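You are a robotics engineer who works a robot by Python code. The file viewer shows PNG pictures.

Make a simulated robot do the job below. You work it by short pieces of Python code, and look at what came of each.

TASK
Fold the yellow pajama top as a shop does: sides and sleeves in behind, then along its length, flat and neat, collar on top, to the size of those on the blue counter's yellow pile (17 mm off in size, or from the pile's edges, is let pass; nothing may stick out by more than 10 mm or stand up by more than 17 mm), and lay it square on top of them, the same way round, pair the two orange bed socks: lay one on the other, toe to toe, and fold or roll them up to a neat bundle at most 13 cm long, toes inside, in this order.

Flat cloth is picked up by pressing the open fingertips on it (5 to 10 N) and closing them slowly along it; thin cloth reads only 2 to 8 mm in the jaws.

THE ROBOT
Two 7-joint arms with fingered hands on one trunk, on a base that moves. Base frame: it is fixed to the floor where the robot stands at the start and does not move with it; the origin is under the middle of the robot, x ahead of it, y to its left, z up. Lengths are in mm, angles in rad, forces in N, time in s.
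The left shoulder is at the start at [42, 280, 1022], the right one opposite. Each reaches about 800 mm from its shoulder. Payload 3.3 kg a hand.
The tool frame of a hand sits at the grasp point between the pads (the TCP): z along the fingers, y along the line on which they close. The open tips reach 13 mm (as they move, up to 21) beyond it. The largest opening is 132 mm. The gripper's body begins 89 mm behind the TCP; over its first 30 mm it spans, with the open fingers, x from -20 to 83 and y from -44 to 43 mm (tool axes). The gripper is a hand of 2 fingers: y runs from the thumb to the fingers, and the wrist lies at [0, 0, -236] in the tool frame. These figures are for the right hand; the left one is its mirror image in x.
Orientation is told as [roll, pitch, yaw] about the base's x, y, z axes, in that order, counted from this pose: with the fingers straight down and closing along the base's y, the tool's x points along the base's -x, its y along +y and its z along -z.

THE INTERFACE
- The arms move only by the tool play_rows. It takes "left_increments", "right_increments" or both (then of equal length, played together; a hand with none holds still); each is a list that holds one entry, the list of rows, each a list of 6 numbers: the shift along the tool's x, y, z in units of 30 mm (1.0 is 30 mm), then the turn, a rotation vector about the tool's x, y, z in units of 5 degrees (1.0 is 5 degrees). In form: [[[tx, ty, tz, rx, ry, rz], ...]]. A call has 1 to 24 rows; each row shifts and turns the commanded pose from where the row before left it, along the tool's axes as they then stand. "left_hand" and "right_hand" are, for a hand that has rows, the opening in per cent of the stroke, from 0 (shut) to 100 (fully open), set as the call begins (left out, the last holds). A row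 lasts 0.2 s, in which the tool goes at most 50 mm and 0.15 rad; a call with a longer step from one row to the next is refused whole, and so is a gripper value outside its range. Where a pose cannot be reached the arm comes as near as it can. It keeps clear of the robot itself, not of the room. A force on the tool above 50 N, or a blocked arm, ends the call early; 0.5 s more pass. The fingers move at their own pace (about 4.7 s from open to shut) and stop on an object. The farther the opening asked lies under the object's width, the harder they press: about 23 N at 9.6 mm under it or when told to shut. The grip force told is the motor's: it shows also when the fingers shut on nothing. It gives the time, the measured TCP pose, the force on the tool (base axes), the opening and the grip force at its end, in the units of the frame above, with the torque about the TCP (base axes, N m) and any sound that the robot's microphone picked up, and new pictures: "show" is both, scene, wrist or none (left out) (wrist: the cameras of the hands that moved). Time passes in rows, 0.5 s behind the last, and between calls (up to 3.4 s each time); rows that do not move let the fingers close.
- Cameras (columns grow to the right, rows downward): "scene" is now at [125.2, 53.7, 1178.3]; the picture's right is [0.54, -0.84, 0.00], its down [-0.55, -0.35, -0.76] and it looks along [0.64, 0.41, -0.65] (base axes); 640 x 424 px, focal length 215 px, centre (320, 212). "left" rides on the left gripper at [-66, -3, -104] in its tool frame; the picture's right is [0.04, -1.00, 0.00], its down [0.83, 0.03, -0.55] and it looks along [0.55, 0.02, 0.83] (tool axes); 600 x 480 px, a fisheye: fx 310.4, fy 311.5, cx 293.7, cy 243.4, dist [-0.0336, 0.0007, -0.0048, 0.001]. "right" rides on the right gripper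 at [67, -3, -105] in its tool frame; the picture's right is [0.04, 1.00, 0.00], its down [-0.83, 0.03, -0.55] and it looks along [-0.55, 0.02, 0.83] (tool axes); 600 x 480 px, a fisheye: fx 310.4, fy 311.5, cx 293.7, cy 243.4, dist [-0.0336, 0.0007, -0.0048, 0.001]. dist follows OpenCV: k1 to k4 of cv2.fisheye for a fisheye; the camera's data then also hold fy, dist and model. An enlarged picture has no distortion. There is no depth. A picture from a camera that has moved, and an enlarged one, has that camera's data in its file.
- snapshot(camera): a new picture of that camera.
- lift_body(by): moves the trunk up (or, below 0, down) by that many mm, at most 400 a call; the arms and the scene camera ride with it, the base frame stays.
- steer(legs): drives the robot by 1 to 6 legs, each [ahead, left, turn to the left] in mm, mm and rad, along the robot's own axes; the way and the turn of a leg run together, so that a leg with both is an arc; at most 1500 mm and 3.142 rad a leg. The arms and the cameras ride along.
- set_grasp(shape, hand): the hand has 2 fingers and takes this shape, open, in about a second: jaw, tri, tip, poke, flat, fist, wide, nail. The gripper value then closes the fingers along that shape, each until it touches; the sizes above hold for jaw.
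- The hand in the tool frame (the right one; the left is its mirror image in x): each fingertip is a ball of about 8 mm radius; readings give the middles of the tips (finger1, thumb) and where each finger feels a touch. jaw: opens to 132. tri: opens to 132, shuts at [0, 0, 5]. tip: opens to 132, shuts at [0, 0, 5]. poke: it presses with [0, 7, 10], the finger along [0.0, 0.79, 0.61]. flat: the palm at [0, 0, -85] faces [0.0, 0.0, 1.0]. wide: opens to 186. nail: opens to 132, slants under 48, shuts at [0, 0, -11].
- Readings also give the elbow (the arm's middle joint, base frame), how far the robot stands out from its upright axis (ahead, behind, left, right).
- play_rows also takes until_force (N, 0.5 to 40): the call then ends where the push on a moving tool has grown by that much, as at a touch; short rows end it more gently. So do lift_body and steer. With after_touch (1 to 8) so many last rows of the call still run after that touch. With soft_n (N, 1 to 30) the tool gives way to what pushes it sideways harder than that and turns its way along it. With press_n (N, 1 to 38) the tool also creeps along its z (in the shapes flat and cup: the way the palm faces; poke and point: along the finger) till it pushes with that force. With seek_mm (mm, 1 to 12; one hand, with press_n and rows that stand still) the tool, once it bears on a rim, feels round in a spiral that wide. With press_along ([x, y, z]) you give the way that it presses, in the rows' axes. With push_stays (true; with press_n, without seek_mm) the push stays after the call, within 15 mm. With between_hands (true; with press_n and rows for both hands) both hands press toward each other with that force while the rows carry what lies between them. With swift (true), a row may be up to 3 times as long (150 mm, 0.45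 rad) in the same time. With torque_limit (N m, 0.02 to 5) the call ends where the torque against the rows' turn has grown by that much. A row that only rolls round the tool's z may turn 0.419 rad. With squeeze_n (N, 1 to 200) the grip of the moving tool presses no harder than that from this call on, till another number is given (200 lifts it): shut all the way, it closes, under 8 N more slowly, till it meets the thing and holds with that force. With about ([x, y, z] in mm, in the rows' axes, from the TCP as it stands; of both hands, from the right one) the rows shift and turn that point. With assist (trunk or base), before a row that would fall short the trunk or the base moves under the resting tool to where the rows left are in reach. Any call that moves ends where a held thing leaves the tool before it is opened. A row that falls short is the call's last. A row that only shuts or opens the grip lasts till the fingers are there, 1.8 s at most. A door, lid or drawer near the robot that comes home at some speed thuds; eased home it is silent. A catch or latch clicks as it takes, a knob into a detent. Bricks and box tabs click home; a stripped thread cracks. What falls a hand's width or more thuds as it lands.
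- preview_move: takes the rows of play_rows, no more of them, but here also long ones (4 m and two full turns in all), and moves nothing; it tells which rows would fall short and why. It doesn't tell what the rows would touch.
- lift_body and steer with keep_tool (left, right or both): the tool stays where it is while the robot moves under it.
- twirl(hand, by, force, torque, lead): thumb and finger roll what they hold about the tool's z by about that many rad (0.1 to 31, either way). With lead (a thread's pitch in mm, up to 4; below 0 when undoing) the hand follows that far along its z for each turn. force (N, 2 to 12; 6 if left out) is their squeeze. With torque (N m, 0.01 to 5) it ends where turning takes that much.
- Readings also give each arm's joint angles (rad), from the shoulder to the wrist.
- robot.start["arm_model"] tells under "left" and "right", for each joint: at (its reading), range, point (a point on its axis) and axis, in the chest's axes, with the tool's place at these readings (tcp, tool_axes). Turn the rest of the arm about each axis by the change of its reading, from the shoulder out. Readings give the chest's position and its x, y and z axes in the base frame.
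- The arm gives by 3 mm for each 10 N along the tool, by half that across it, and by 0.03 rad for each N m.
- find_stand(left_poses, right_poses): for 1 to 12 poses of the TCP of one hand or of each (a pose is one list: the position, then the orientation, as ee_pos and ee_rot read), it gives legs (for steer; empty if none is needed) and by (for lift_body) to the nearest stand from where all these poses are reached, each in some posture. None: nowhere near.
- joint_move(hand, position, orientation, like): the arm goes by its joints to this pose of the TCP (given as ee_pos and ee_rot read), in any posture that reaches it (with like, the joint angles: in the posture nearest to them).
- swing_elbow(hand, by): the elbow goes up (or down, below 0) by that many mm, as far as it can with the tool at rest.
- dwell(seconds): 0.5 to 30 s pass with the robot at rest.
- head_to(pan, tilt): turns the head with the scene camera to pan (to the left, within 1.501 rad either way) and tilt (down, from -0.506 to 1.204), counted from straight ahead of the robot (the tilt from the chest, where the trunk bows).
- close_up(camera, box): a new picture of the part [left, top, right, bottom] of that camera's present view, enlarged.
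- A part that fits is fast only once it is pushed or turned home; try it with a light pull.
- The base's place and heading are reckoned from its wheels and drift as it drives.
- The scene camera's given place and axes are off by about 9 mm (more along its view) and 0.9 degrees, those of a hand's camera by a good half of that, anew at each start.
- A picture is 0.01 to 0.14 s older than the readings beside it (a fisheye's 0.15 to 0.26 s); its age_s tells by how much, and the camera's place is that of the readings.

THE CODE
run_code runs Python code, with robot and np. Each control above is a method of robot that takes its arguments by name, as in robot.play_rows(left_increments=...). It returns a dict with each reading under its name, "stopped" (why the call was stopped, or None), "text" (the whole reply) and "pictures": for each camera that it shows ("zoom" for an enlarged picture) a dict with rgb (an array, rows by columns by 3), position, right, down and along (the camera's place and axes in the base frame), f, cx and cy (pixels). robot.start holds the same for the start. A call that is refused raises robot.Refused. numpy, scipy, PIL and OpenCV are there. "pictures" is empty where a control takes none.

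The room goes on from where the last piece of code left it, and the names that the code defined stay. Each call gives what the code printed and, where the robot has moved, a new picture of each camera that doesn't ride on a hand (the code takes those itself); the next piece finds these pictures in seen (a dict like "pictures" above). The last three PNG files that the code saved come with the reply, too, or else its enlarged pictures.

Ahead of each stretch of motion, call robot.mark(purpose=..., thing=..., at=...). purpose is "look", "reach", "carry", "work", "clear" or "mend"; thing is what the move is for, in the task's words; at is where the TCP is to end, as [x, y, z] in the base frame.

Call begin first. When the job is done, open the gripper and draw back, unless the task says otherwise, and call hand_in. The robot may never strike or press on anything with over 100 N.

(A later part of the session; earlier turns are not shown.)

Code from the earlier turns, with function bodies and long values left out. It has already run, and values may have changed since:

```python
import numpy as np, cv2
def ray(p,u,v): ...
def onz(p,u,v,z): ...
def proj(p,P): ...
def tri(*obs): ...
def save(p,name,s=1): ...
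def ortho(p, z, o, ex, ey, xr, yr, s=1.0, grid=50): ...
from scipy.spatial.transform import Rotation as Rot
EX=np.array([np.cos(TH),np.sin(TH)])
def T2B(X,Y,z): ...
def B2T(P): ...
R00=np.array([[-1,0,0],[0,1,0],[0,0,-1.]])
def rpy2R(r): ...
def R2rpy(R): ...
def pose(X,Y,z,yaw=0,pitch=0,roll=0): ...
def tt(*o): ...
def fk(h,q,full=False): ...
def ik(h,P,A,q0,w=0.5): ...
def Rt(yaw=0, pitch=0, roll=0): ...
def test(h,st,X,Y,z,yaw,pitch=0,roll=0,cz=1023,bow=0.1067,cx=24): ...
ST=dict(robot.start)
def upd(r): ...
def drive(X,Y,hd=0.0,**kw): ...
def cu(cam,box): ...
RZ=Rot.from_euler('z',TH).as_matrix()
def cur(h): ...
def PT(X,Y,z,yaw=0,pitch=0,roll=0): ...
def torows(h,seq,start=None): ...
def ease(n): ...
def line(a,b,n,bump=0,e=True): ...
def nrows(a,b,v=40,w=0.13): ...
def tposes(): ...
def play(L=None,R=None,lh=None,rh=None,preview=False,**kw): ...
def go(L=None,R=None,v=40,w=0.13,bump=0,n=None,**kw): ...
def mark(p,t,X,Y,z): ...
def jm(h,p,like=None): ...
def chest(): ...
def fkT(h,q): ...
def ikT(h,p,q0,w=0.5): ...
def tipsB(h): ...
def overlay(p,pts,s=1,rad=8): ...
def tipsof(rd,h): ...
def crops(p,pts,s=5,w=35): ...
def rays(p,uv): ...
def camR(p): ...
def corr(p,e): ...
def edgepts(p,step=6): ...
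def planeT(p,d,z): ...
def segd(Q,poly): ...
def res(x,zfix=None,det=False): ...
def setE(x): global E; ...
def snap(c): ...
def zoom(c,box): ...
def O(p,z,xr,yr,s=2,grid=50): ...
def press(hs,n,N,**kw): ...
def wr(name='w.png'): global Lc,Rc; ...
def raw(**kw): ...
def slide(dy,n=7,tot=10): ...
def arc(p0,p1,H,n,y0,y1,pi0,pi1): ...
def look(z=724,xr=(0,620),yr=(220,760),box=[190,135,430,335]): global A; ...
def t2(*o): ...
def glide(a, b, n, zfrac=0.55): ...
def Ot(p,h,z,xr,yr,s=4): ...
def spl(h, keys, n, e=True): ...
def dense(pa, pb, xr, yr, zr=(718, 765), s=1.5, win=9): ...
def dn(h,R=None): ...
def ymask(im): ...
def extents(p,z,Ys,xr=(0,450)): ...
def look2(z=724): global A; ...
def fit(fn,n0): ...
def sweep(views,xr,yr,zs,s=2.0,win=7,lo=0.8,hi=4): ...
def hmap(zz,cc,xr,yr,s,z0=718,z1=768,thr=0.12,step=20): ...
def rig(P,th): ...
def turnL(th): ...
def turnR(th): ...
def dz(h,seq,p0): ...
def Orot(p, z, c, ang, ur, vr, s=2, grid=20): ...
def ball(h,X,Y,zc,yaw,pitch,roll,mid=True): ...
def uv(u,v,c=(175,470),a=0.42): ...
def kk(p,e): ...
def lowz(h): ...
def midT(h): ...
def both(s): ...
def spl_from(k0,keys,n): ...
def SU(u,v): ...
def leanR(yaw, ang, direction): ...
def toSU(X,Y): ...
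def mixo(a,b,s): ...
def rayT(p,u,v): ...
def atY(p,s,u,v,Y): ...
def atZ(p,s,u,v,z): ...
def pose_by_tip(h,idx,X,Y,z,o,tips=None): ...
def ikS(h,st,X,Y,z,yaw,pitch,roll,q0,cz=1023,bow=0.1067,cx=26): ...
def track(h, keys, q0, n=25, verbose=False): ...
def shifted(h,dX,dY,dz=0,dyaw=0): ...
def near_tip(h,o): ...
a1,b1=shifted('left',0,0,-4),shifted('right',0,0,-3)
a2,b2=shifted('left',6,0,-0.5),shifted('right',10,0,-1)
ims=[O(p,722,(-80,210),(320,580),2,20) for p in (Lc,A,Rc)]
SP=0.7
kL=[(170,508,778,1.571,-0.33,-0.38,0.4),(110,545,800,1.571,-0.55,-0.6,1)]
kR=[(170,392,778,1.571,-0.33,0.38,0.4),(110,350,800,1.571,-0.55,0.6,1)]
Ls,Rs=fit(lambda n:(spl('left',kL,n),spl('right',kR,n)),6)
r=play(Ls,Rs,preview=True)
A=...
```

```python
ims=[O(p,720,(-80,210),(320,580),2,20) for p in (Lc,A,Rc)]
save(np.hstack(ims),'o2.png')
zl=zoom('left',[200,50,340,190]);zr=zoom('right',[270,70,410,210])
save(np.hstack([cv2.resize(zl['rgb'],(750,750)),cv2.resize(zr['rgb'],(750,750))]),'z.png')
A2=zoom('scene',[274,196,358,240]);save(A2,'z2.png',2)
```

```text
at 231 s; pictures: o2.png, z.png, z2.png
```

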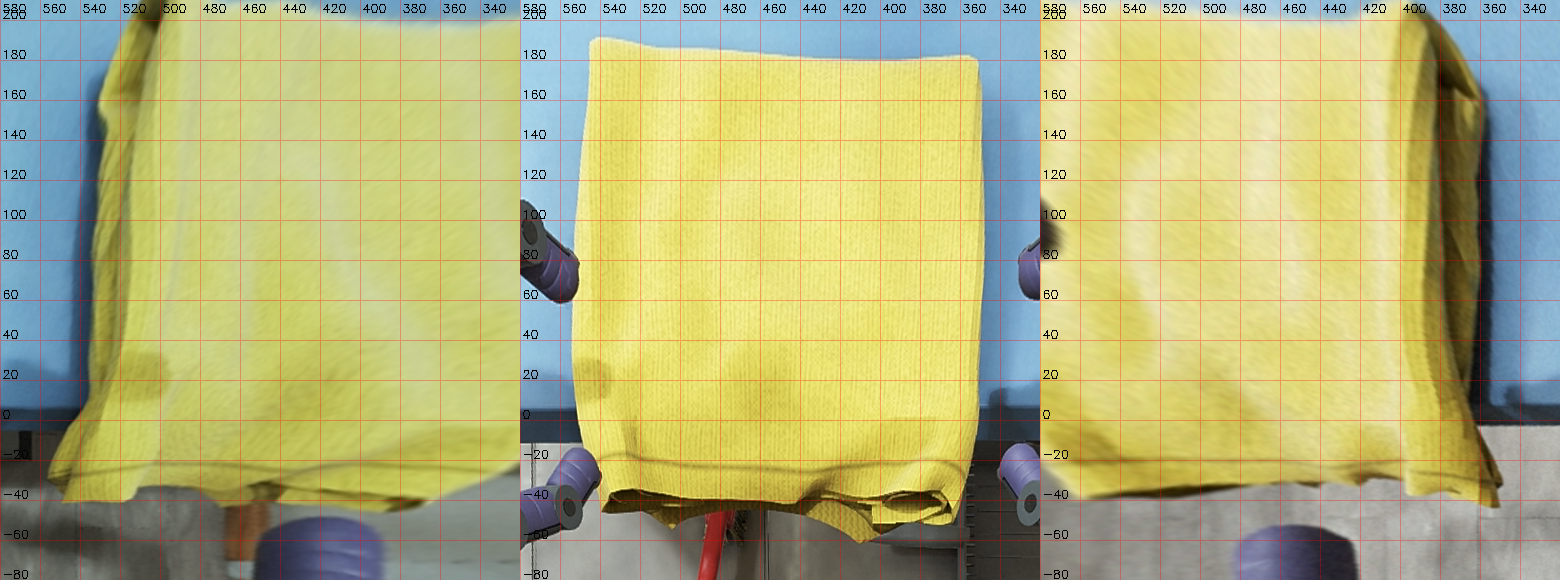

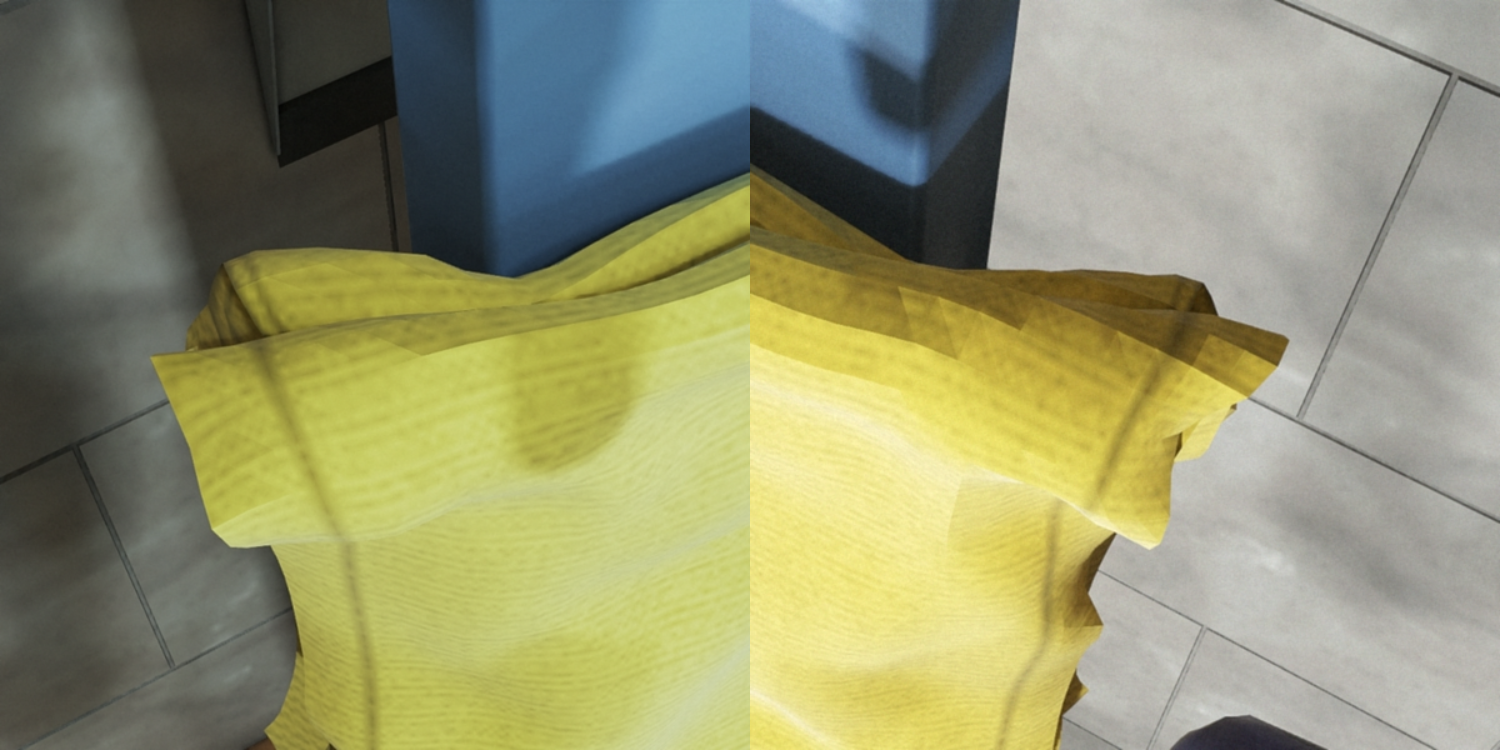

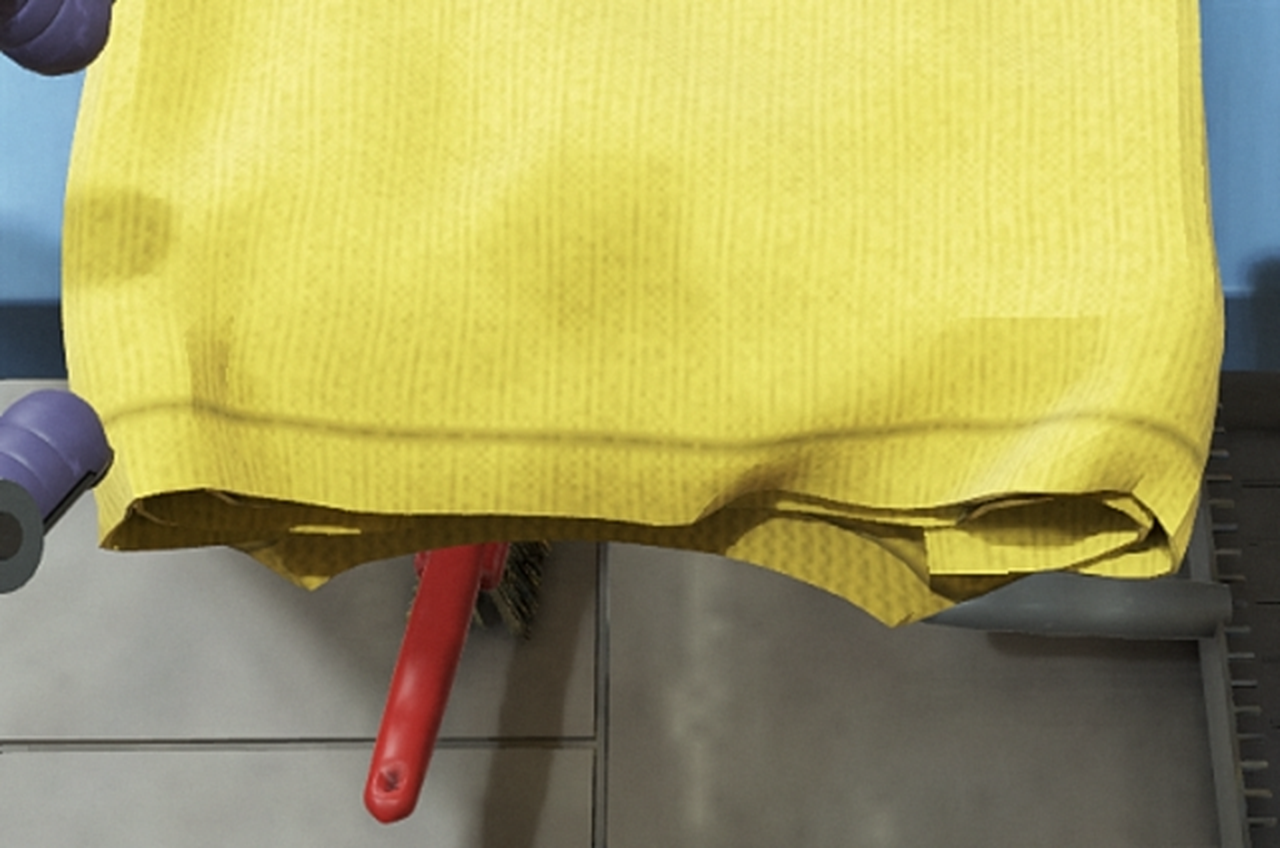

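```python
print('L hem',t2((zl,1.25,150,355),(A2,2,100,547)),'L sh',atY(zl,1.25,225,262,537),atY(zl,1.25,225,262,533))
print('R hem',t2((zr,1.25,538,338),(A2,2,1175,572)),'R sh',atY(zr,1.25,453,283,362),atY(zr,1.25,453,283,366))
print('edge',atZ(zl,1.25,487,150,719),atZ(zr,1.25,175,150,719))
print('L upper edge',atY(zl,1.25,500,305,546),'lower',atY(zl,1.25,510,277,538))
def grasp(h,Y,back=0,z=724,pitch=-1.5,X=-9):
    s=-SP if h=='left' else SP
    P,R=PT(X,Y,z,1.571,pitch,s);return P-R[:,2]*back,R
gL,gR=grasp('left',515),grasp('right',382)
pL,pR=grasp('left',515,62,723),grasp('right',382,62,723)
print(B2T(pL[0]),B2T(pR[0]))
kL=[(-62,556,772,1.571,-1.0,-0.66,0.5),(*B2T(pL[0]),1.571,-1.5,-SP,1)]
kR=[(-62,338,772,1.571,-1.0,0.66,0.5),(*B2T(pR[0]),1.571,-1.5,SP,1)]
Ls,Rs=fit(lambda n:(spl('left',kL,n),spl('right',kR,n)),9);print(len(Ls))
r=play(Ls+line(pL,gL,6),Rs+line(pR,gR,6),preview=True)
```

```text
L hem (array([-39.3, 541.3, 710.9]), array([0.5, 0.5])) L sh [-21.5 537.  696.8] [-19.9 533.  691.9]
R hem (array([-42.5, 361.8, 707.4]), array([0.4, 0.4])) R sh [-28.4 362.  705.4] [-27.3 366.  701.1]
edge [  7.6 554.1 719. ] [  7.9 349.8 719. ]
L upper edge [-1.000e-01  5.460e+02  7.337e+02] lower [  8.7 538.  722.2]
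[-56.30142734 554.94149661 726.35437335] [-56.30142734 342.05850339 726.35437335]
9
every row is in reach
left fingertips at the last pose, as now bent (base frame): [[240.0, 508.0, 693.0], [244.0, 510.0, 755.0]]
right fingertips at the last pose, as now bent (base frame): [[281.0, 389.0, 693.0], [285.0, 391.0, 756.0]]
at 231 s; pictures: scene
```

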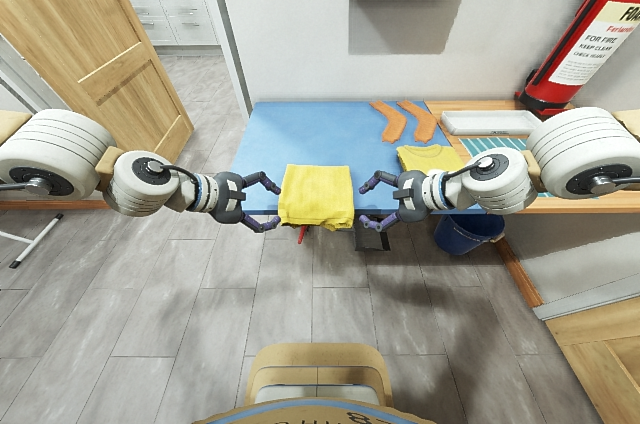

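```python
pL,pR=grasp('left',516,58,715,-1.55),grasp('right',382,58,717,-1.55)
kL=[(-62,556,768,1.571,-1.02,-0.66,0.5),(*B2T(pL[0]),1.571,-1.55,-SP,1)]
kR=[(-62,338,768,1.571,-1.02,0.66,0.5),(*B2T(pR[0]),1.571,-1.55,SP,1)]
Ls,Rs=fit(lambda n:(spl('left',kL,n),spl('right',kR,n)),9);print(len(Ls))
r=play(Ls,Rs,preview=True)
if 'every row is in reach' in r['text']:
    play(Ls,Rs,lh=42,rh=42);wr()
    print([B2T(t).round(1) for h in('left','right') for t in tipsB(h)])
    A=zoom('scene',[255,180,375,260]);save(A,'z2.png',1.6)
```

```text
9
every row is in reach
left fingertips at the last pose, as now bent (base frame): [[186.0, 531.0, 685.0], [188.0, 531.0, 748.0]]
right fingertips at the last pose, as now bent (base frame): [[253.0, 340.0, 687.0], [254.0, 340.0, 750.0]]
left T [-53.5 553.5 715.7] yaw,roll,pitch [ 1.567 -0.7   -1.546] F [-0.8, 0.1, -0.2] open 55.5 grip 0.0 tips [[0.7, 36.0, 5.4], [-0.3, -36.3, 4.6]] q [0.892, 0.731, -2.047, 1.848, 1.045, -0.126, -2.351]
right T [-53.5 344.4 717.9] yaw,roll,pitch [ 1.575  0.699 -1.55 ] F [-0.4, -0.9, 0.7] open 55.2 grip 0.0 tips [[-0.6, 35.9, 5.1], [0.1, -36.0, 5.2]] q [0.897, 0.731, -2.053, 1.85, 1.049, -0.124, -2.354]
t 233.7 stopped None base [-4.91388e+02  4.47450e+02  3.36000e-01] chest [-465.  449. 1025.]
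["left joints allow a turn about the tool's z of: [0.698, -5.585]", "right joints allow a turn about the tool's z of: [5.585, -0.698]"]
[array([-50.6, 549.6, 679.6]), array([-49. , 550.7, 751.9]), array([-50.7, 348. , 681.9]), array([-48.9, 347.8, 753.8])]
at 234 s; pictures: scene, w.png, z2.png
```

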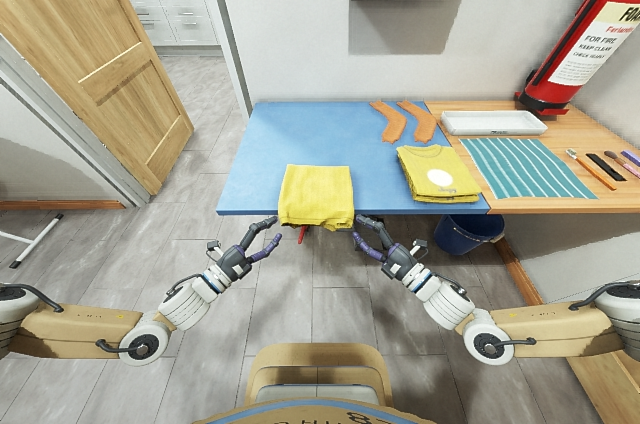

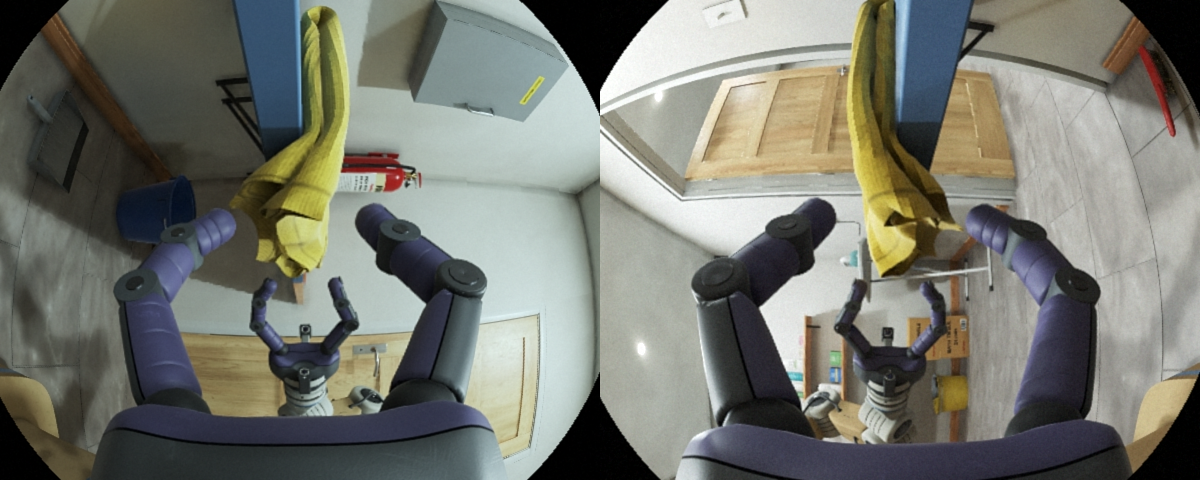

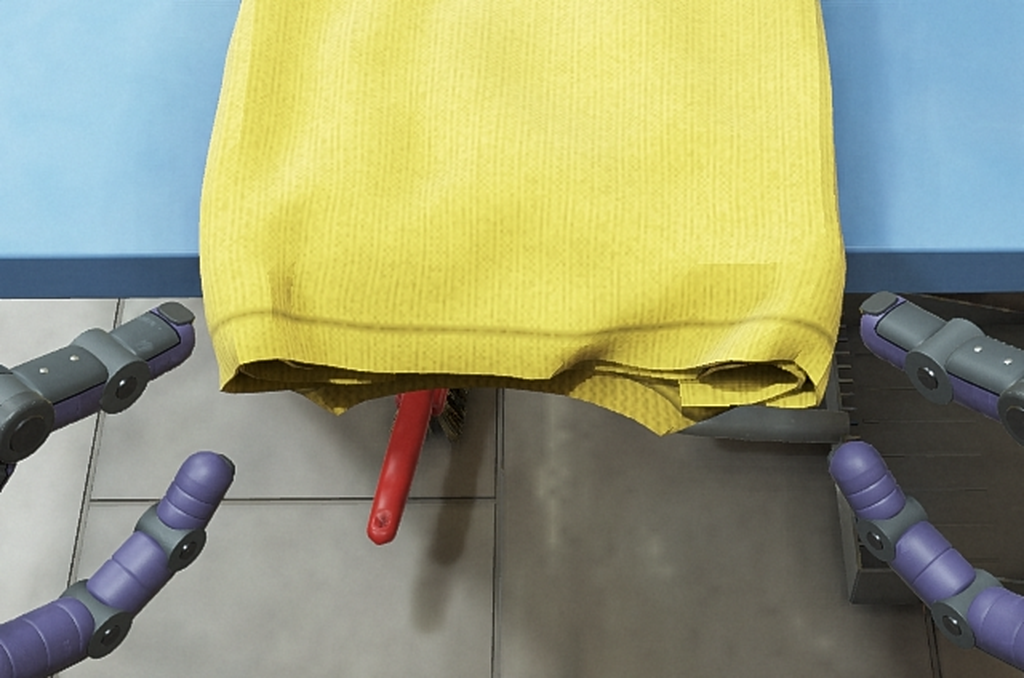

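```python
zl=zoom('left',[190,100,390,300]);zr=zoom('right',[210,100,410,300])
save(np.hstack([cv2.resize(zl['rgb'],(750,750)),cv2.resize(zr['rgb'],(750,750))]),'z.png')
print(B2T(zl['position']),B2T(zr['position']))
def side(p,Y,xr=(-70,190),zr_=(670,770),s=5):
    X,Z=np.meshgrid(np.arange(xr[0],xr[1],1/s),np.arange(zr_[1],zr_[0],-1/s))
    o=T2B(0,Y,0);P=o+X[...,None]*np.r_[EX[:2],0]+Z[...,None]*np.array([0,0,1.])
    return P,X,Z
```

```text
[-97.15590803 682.49474305 720.41061149] [-95.69512777 226.3616804  726.45280159]
at 234 s; pictures: z.png
```

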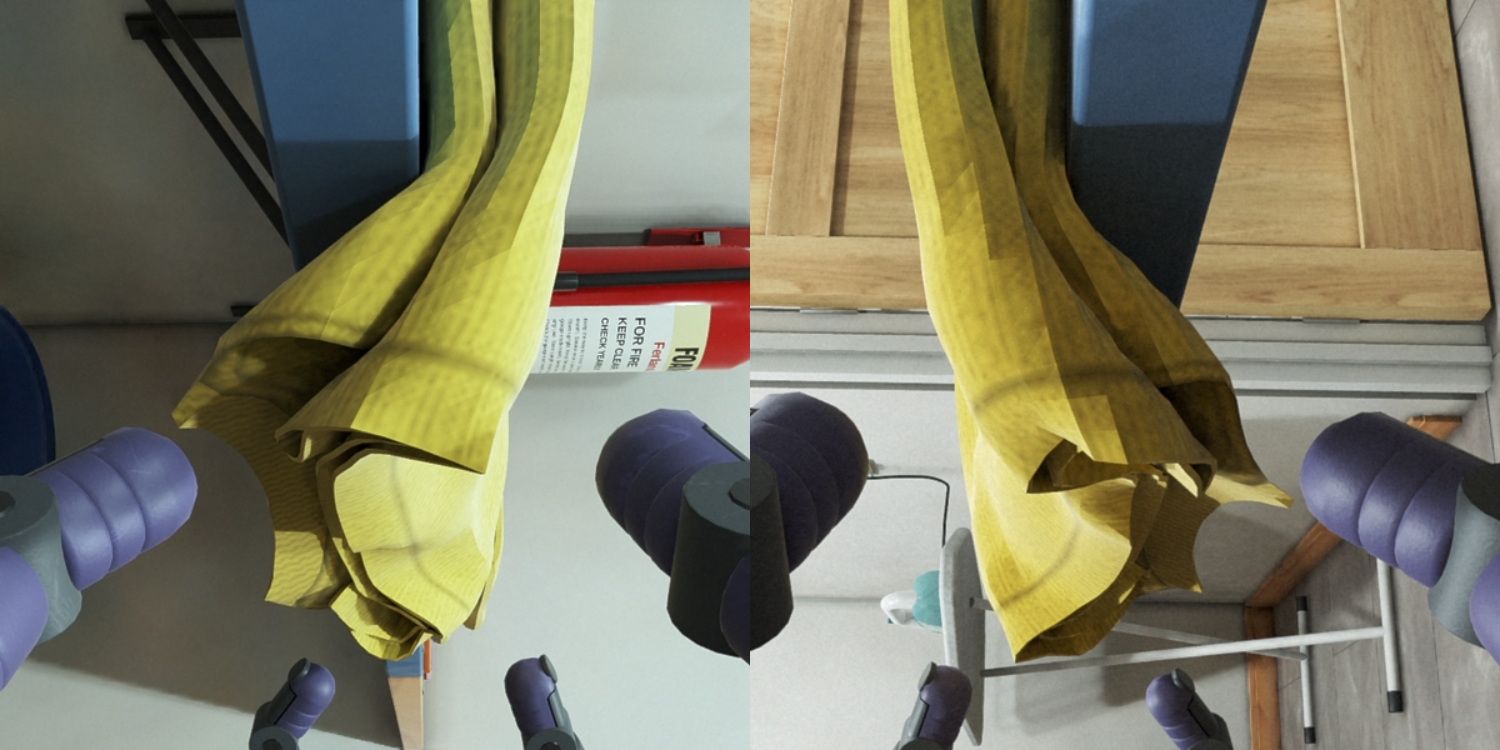

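```python
def side(p,Y,xr=(-70,190),zr_=(670,770),s=5,grid=10,axis='Y'):
    xs=np.arange(xr[0],xr[1],1/s);zs=np.arange(zr_[1],zr_[0],-1/s);X,Z=np.meshgrid(xs,zs)
    o=T2B(0,Y,0) if axis=='Y' else T2B(Y,0,0);e=(T2B(1,0,0)-T2B(0,0,0)) if axis=='Y' else (T2B(0,1,0)-T2B(0,0,0))
    P=o+X[...,None]*e+Z[...,None]*np.array([0,0,1.]);uv_=proj(p,P).astype(np.float32)
    im=cv2.remap(np.ascontiguousarray(p['rgb']),uv_[...,0],uv_[...,1],cv2.INTER_CUBIC);ov=im.copy()
    gx=range(int(np.ceil(xr[0]/grid))*grid,int(xr[1]),grid);gz=range(int(np.ceil(zr_[0]/grid))*grid,int(zr_[1]),grid)
    for x in gx:c=int((x-xr[0])*s);cv2.line(ov,(c,0),(c,im.shape[0]),(255,0,0),1)
    for z in gz:c=int((zr_[1]-z)*s);cv2.line(ov,(0,c),(im.shape[1],c),(255,0,0),1)
    im=cv2.addWeighted(ov,.3,im,.7,0)
    for x in gx:cv2.putText(im,str(x),(int((x-xr[0])*s)+2,12),0,0.4,(0,0,0),1)
    for z in gz:cv2.putText(im,str(z),(2,int((zr_[1]-z)*s)-2),0,0.4,(0,0,0),1)
    return im
save(np.vstack([side(Lc,538),side(Rc,360)]),'o2.png')
print('L collar pt',atY(zl,1.25,172,420,503),'R collar pt',atY(zr,1.25,543,500,408))
```

```text
L collar pt [-20.3 503.  673.1] R collar pt [-32.6 408.  676.7]
at 234 s; pictures: o2.png
```

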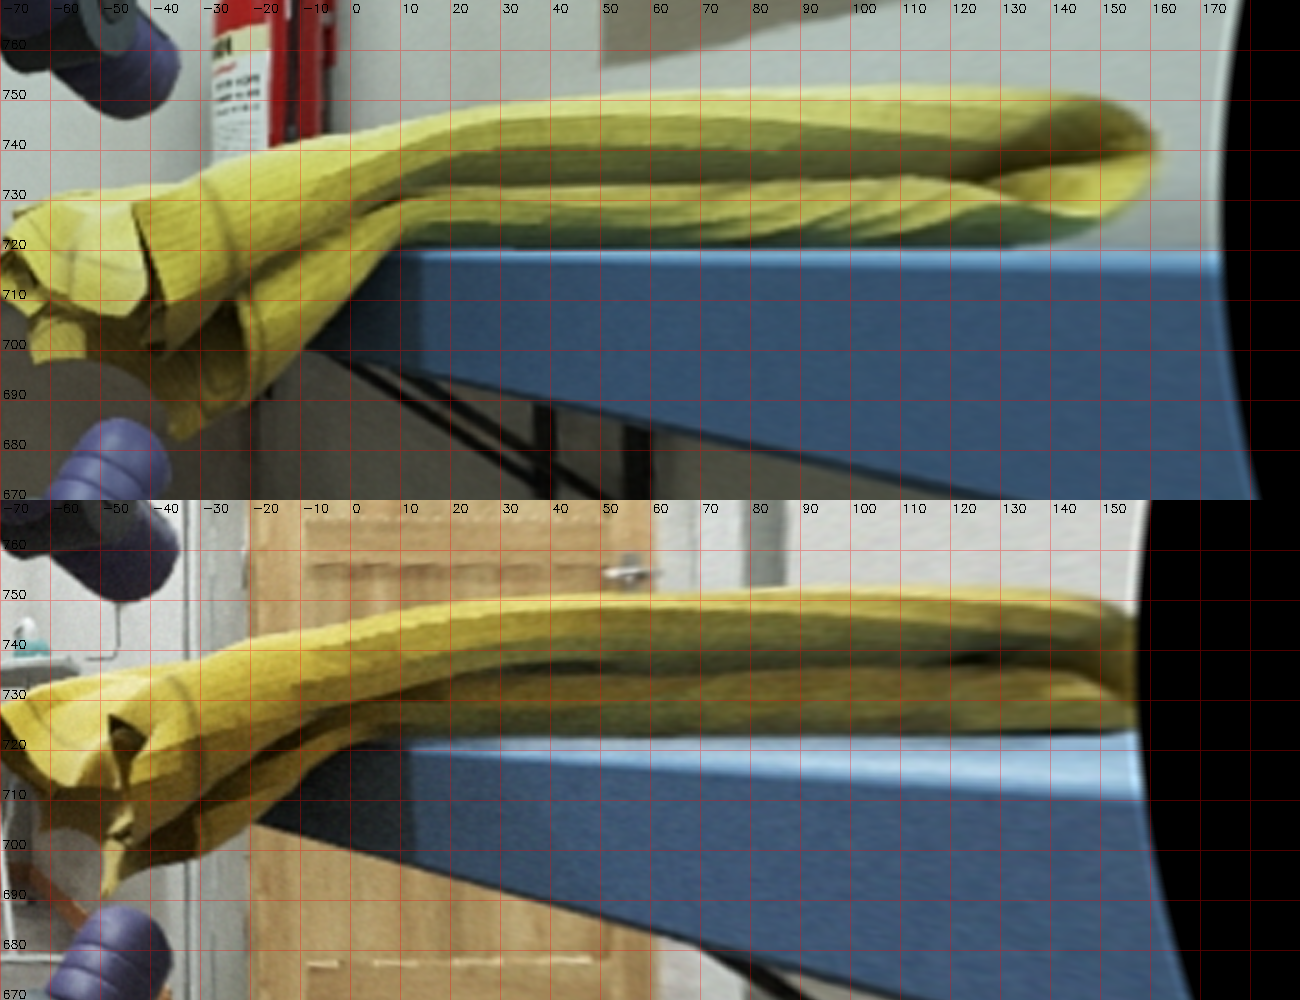

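```python
oGL=(1.571,-1.55,-SP);oGR=(1.571,-1.55,SP)
kL=[(-24,556,716,*oGL),(-11,540,717,*oGL),(-9.5,518,718,*oGL)]
kR=[(-24,342,718,*oGR),(-11,358,719,*oGR),(-9.5,379,720,*oGR)]
Ls,Rs=spl('left',kL,8),spl('right',kR,8)
print(max(B2T(p_[0])[0] for p_ in Ls))
r=play(Ls,Rs,preview=True)
if 'every row is in reach' in r['text']:
    play(Ls,Rs,lh=47,rh=47);wr()
    print([B2T(t).round(1) for h in('left','right') for t in tipsB(h)])
    A=zoom('scene',[265,180,365,250]);save(A,'z2.png',1.6)
    save(np.vstack([side(Lc,525,(-70,110)),side(Rc,372,(-70,110))]),'o2.png')
```

```text
-9.416111652355507
every row is in reach
left fingertips at the last pose, as now bent (base frame): [[240.0, 512.0, 682.0], [241.0, 512.0, 754.0]]
right fingertips at the last pose, as now bent (base frame): [[283.0, 387.0, 684.0], [285.0, 387.0, 756.0]]
left T [ -9.2 517.9 717.7] yaw,roll,pitch [ 1.576 -0.7   -1.55 ] F [-0.6, 0.2, -0.1] open 61.2 grip 0.0 tips [[-0.5, 37.8, 5.4], [0.1, -40.0, 5.0]] q [0.955, 0.597, -1.997, 1.698, 0.963, -0.195, -2.238]
right T [ -9.3 379.2 719.7] yaw,roll,pitch [ 1.572  0.699 -1.544] F [-0.3, -1.0, 0.8] open 61.2 grip 0.1 tips [[0.2, 38.4, 5.6], [0.1, -39.0, 5.3]] q [0.967, 0.606, -2.0, 1.714, 0.955, -0.204, -2.239]
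t 235.7 stopped None base [-4.91260e+02  4.47511e+02  3.36000e-01] chest [-465.  449. 1025.]
["left joints allow a turn about the tool's z of: [0.873, -6.109]", "right joints allow a turn about the tool's z of: [6.109, -0.873]"]
[array([ -5.6, 514.6, 679.8]), array([ -4.4, 514.7, 757.6]), array([ -5.9, 382.6, 681.2]), array([ -4.2, 382.6, 758.6])]
at 236 s; pictures: scene, w.png, z2.png, o2.png
```

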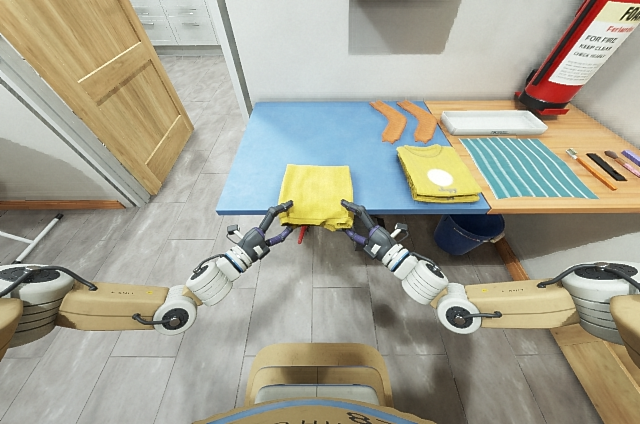

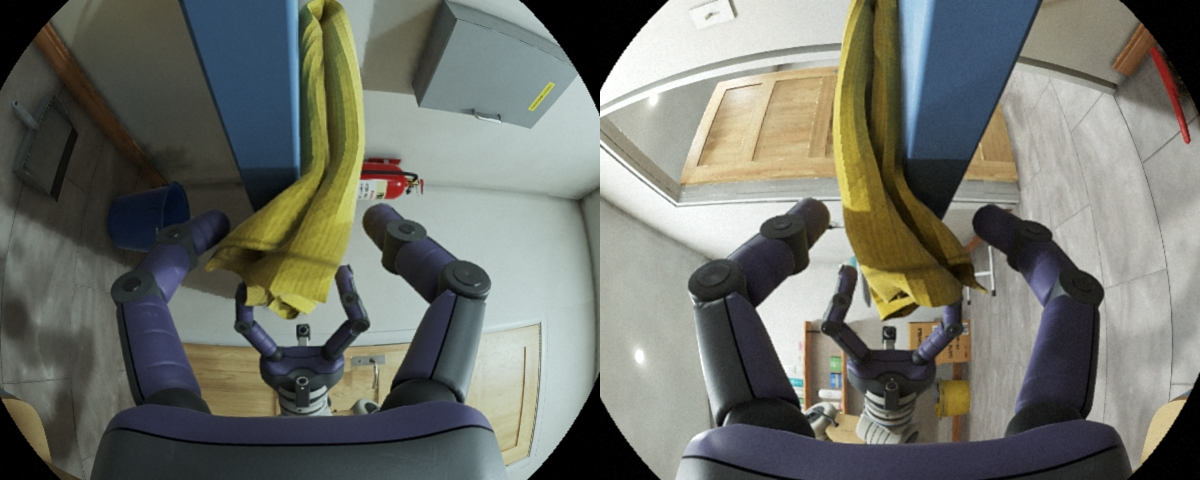

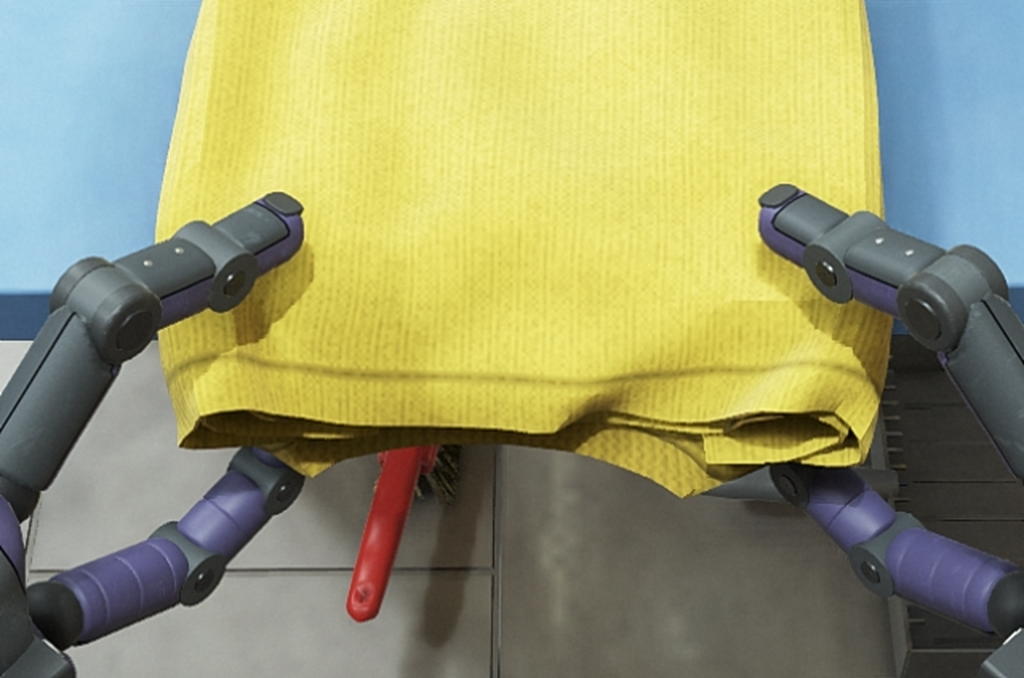

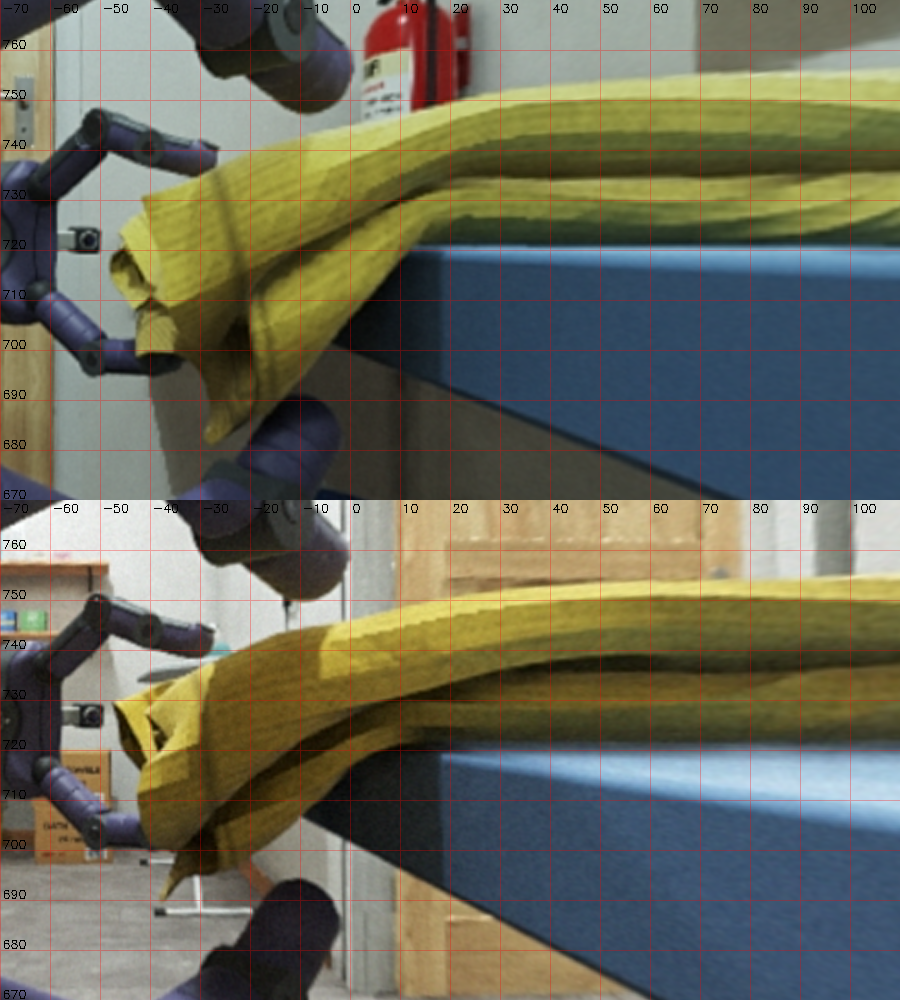

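```python
a,b=PT(-8.5,517,731,*oGL),PT(-8.5,379.5,731,*oGR)
Ls=line(cur('left'),a,9)+[a]*4;Rs=line(cur('right'),b,9)+[b]*4
play(Ls,Rs,lh=0,rh=0);wr()
print([B2T(t).round(1) for h in('left','right') for t in tipsB(h)])
A=zoom('scene',[265,180,365,250]);save(A,'z2.png',1.6)
save(np.vstack([side(Lc,525,(-70,110)),side(Rc,372,(-70,110))]),'o2.png')
```

```text
left T [ -8.4 517.1 731.3] yaw,roll,pitch [ 1.576 -0.7   -1.557] F [-0.7, 0.0, -0.7] open 0.0 grip 22.7 tips [[-0.7, 5.8, 5.5], [-0.2, -12.2, 5.1]] q [0.977, 0.614, -1.99, 1.749, 0.953, -0.218, -2.258]
right T [ -8.3 379.6 731.2] yaw,roll,pitch [ 1.563  0.7   -1.557] F [-0.4, -1.2, 0.5] open 0.0 grip 17.1 tips [[0.2, 7.8, 5.0], [-0.2, -10.8, 6.4]] q [0.981, 0.618, -1.991, 1.747, 0.949, -0.215, -2.25]
t 241.6 stopped None base [-4.91260e+02  4.47511e+02  3.36000e-01] chest [-465.  449. 1025.]
["left joints allow a turn about the tool's z of: [0.873, -5.585]", "right joints allow a turn about the tool's z of: [5.585, -0.873]"]
[array([ -3.8, 514. , 725.4]), array([ -4.2, 514. , 743.4]), array([ -4.5, 382.7, 723.3]), array([ -3.3, 383.8, 741.9])]
at 242 s; pictures: scene, w.png, z2.png, o2.png
```

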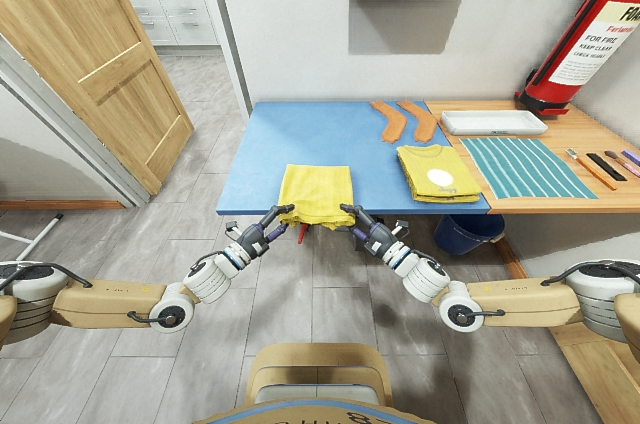

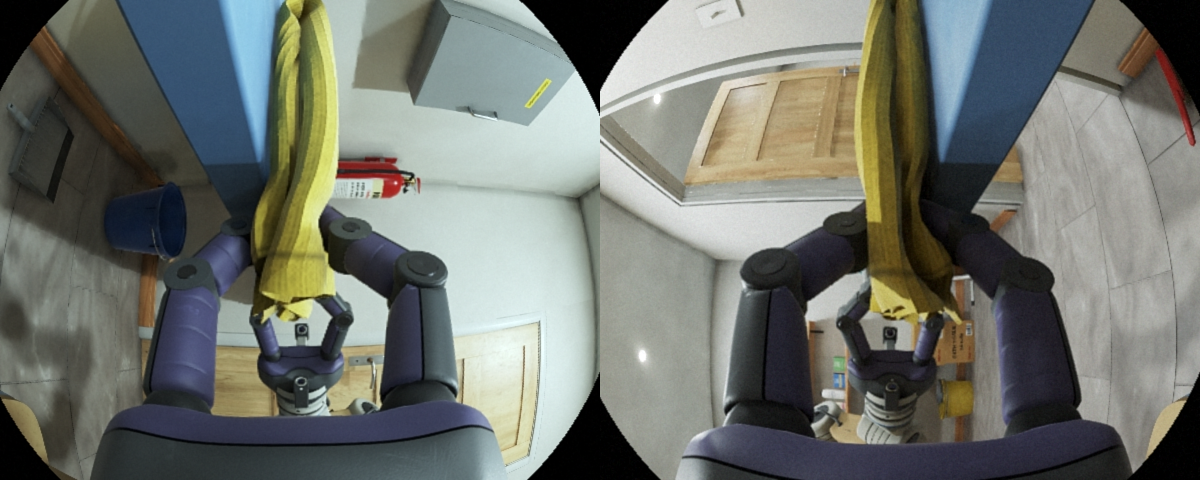

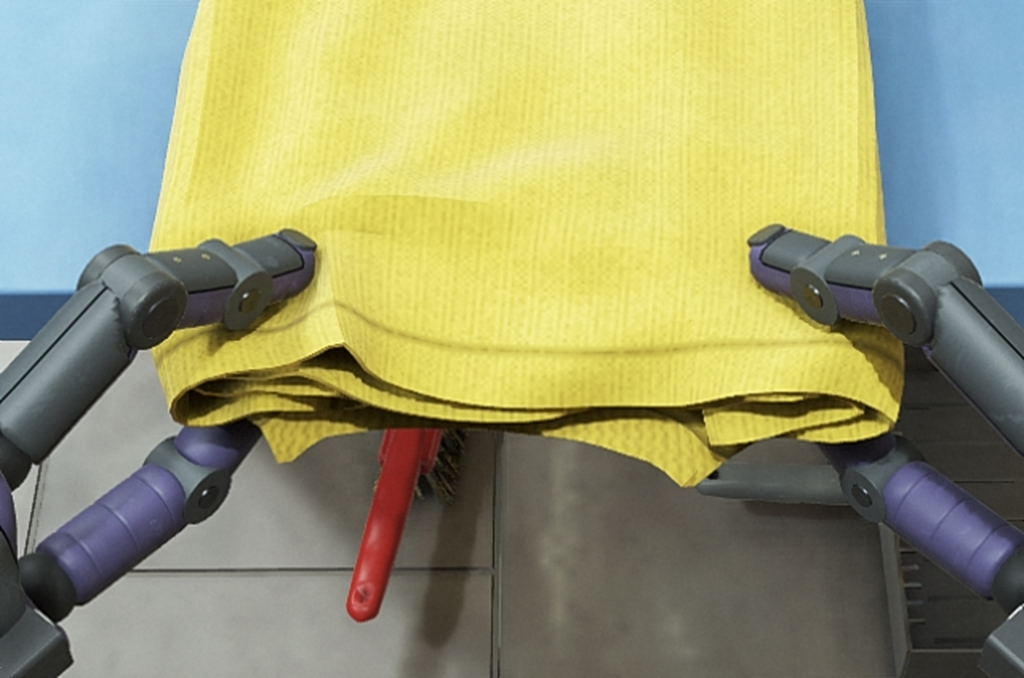

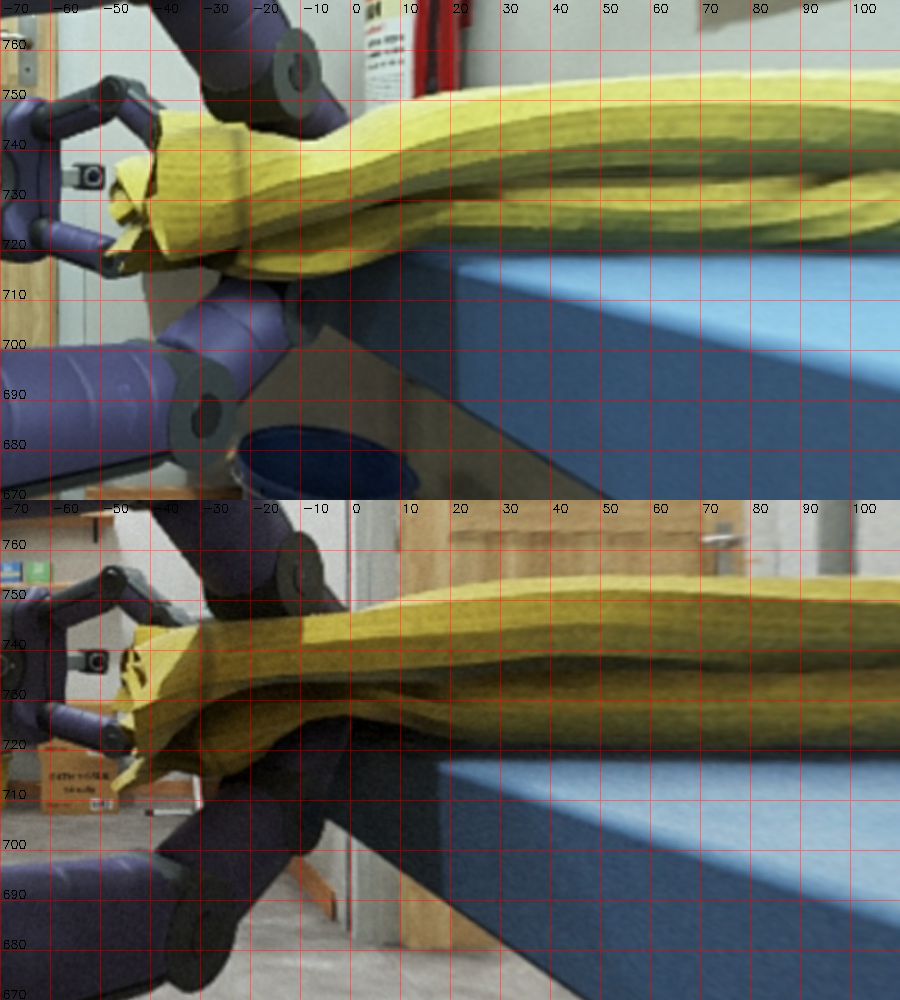

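```python
qL=ST['left_joint angles']
for b in(-200,-220,-240,-260):
  off=45-b
  keys=[(-491,0,-8.5,69,731,1.571,-1.55,-SP),(-491,0,0,69,800,1.571,-1.15,-SP),(-491,0,-30,69,900,1.571,-0.5,-SP),(-491,0,-491+off,69,950,1.571,0.05,-SP),
        (b,0,45,69,950,1.571,0.05,-SP),(b,0,50,69,915,1.571,0.15,-SP),(b,0,130,69,860,1.571,0.55,-SP),(b,0,197,69,790,1.571,0.9,-SP),(b,0,230,100,800,1.571,0.9,-SP)]
  o,w,mm,j=track('left',keys,qL,10)
  print(b,'worst',w,'margin',mm,'jump',j)
  for x in o:print('   ',x)
```

```text
-200 worst 0.0 margin 0.06 jump 0.19
    (array([ 1.43,  0.79, -1.91,  2.11,  0.26, -0.6 , -1.58]), np.float64(0.0))
    (array([ 2.07,  0.72, -1.76,  2.04, -0.7 ,  0.03, -0.32]), np.float64(0.0))
    (array([ 2.32,  0.83, -1.53,  2.45, -0.73,  0.49,  0.55]), np.float64(0.0))
    (array([ 2.32,  0.83, -1.53,  2.45, -0.73,  0.49,  0.55]), np.float64(0.0))
    (array([ 2.2 ,  0.82, -1.61,  2.42, -0.72,  0.45,  0.47]), np.float64(0.0))
    (array([ 1.96,  0.62, -1.82,  1.8 , -0.74,  0.84,  0.18]), np.float64(0.0))
    (array([ 1.75,  0.21, -2.17,  0.96, -0.63,  1.45,  0.04]), np.float64(0.0))
    (array([ 1.73,  0.14, -2.33,  0.67, -0.49,  1.71,  0.08]), np.float64(0.0))
-220 worst 0.0 margin 0.1 jump 0.19
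    (array([ 1.43,  0.79, -1.91,  2.11,  0.26, -0.6 , -1.58]), np.float64(0.0))
    (array([ 2.07,  0.72, -1.76,  2.04, -0.7 ,  0.03, -0.32]), np.float64(0.0))
    (array([ 2.29,  0.82, -1.55,  2.38, -0.76,  0.51,  0.47]), np.float64(0.0))
    (array([ 2.29,  0.82, -1.55,  2.38, -0.76,  0.51,  0.47]), np.float64(0.0))
    (array([ 2.18,  0.8 , -1.62,  2.34, -0.74,  0.48,  0.4 ]), np.float64(0.0))
    (array([ 1.96,  0.58, -1.84,  1.69, -0.76,  0.89,  0.12]), np.float64(0.0))
    (array([ 1.72,  0.12, -2.25,  0.76, -0.57,  1.59,  0.06]), np.float64(0.0))
    (array([ 1.6 ,  0.03, -2.36,  0.3 , -0.26,  1.91,  0.28]), np.float64(0.0))
-240 worst 13.8 margin 0.08 jump 0.2
    (array([ 1.43,  0.79, -1.91,  2.11,  0.26, -0.6 , -1.58]), np.float64(0.0))
    (array([ 2.07,  0.72, -1.76,  2.04, -0.7 ,  0.03, -0.32]), np.float64(0.0))
    (array([ 2.26,  0.8 , -1.57,  2.3 , -0.79,  0.52,  0.39]), np.float64(0.0))
    (array([ 2.26,  0.8 , -1.57,  2.3 , -0.79,  0.52,  0.39]), np.float64(0.0))
    (array([ 2.16,  0.78, -1.64,  2.26, -0.77,  0.51,  0.33]), np.float64(0.0))
    (array([ 1.96,  0.52, -1.86,  1.57, -0.79,  0.95,  0.05]), np.float64(0.0))
    (array([ 1.65,  0.03, -2.33,  0.48, -0.43,  1.75,  0.16]), np.float64(0.0))
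    (array([ 1.55,  0.03, -2.29,  0.2 ,  0.  ,  1.93,  0.54]), np.float64(13.8))
-260 worst 29.9 margin 0.1 jump 0.32
    (array([ 1.43,  0.79, -1.91,  2.11,  0.26, -0.6 , -1.58]), np.float64(0.0))
    (array([ 2.07,  0.72, -1.76,  2.04, -0.7 ,  0.03, -0.32]), np.float64(0.0))
    (array([ 2.24,  0.78, -1.59,  2.22, -0.81,  0.54,  0.32]), np.float64(0.0))
    (array([ 2.24,  0.78, -1.59,  2.22, -0.81,  0.54,  0.32]), np.float64(0.0))
    (array([ 2.14,  0.76, -1.65,  2.17, -0.79,  0.54,  0.26]), np.float64(0.0))
    (array([ 1.96,  0.46, -1.89,  1.44, -0.81,  1.02, -0.01]), np.float64(0.0))
    (array([ 1.53, -0.02, -2.27,  0.2 ,  0.  ,  1.89,  0.56]), np.float64(6.8))
    (array([ 1.56,  0.04, -2.28,  0.2 ,  0.  ,  1.91,  0.54]), np.float64(29.9))
at 242 s; pictures: none, as the robot has not moved
```

```python
path=[(8,790,-1.05,0.2),(5,870,-0.5,0.45),(-60,942,-0.2,0.7),(-236,960,0.05,1)]
kL=[(X,517,z,1.571,p_,-SP,t) for X,z,p_,t in path];kR=[(X,379.5,z,1.571,p_,SP,t) for X,z,p_,t in path]
print(Rot.from_matrix(RZ.T@cur('left')[1]@R00.T).as_euler('zxy'))
Ls,Rs=fit(lambda n:(spl('left',kL,n),spl('right',kR,n)),22);print(len(Ls))
print([B2T(p_[0]).round()[[0,2]].tolist() for p_ in Ls])
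r=play(Ls,Rs,preview=True)
```

```text
[ 1.57570581 -0.6998984  -1.55668297]
22
[[-6.0, 738.0], [-4.0, 746.0], [-1.0, 756.0], [3.0, 768.0], [6.0, 781.0], [9.0, 795.0], [11.0, 811.0], [12.0, 829.0], [10.0, 847.0], [6.0, 867.0], [-2.0, 887.0], [-14.0, 906.0], [-30.0, 923.0], [-50.0, 937.0], [-74.0, 947.0], [-100.0, 953.0], [-128.0, 957.0], [-154.0, 959.0], [-179.0, 960.0], [-202.0, 960.0], [-221.0, 960.0], [-236.0, 960.0]]
every row is in reach
left fingertips at the last pose, as now bent (base frame): [[16.0, 431.0, 956.0], [34.0, 438.0, 955.0]]
right fingertips at the last pose, as now bent (base frame): [[57.0, 309.0, 956.0], [75.0, 316.0, 955.0]]
at 244 s; pictures: scene
```

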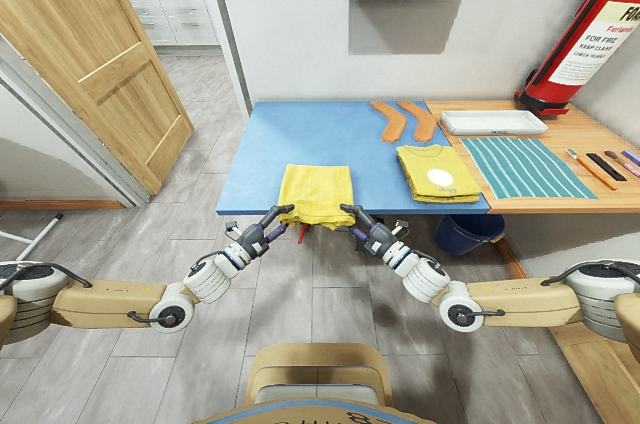

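```python
mark('carry','folded yellow pajama top',197,180,790)
play(Ls[:12],Rs[:12]);wr()
A=zoom('scene',[240,120,400,260]);save(A,'z2.png',1.6)
```

```text
left T [-13.7 516.5 905.9] yaw,roll,pitch [ 1.57  -0.698 -0.338] F [-0.1, 0.2, -0.5] open 0.0 grip 22.7 tips [[-0.5, 6.8, 6.5], [-0.2, -10.4, 5.4]] q [2.056, 0.639, -1.698, 1.829, -0.801, 0.244, -0.297]
right T [-13.8 379.8 906.4] yaw,roll,pitch [ 1.573  0.697 -0.339] F [-0.2, -0.5, -0.5] open 0.0 grip 23.2 tips [[0.2, 8.6, 5.4], [-0.6, -9.7, 4.8]] q [2.059, 0.642, -1.702, 1.827, -0.799, 0.251, -0.304]
t 247.2 stopped None base [-4.91260e+02  4.47511e+02  3.36000e-01] chest [-464.  450. 1024.]
["left joints allow a turn about the tool's z of: [2.967, -3.491]", "right joints allow a turn about the tool's z of: [3.491, -2.967]"]
at 248 s; pictures: scene, w.png, z2.png
```

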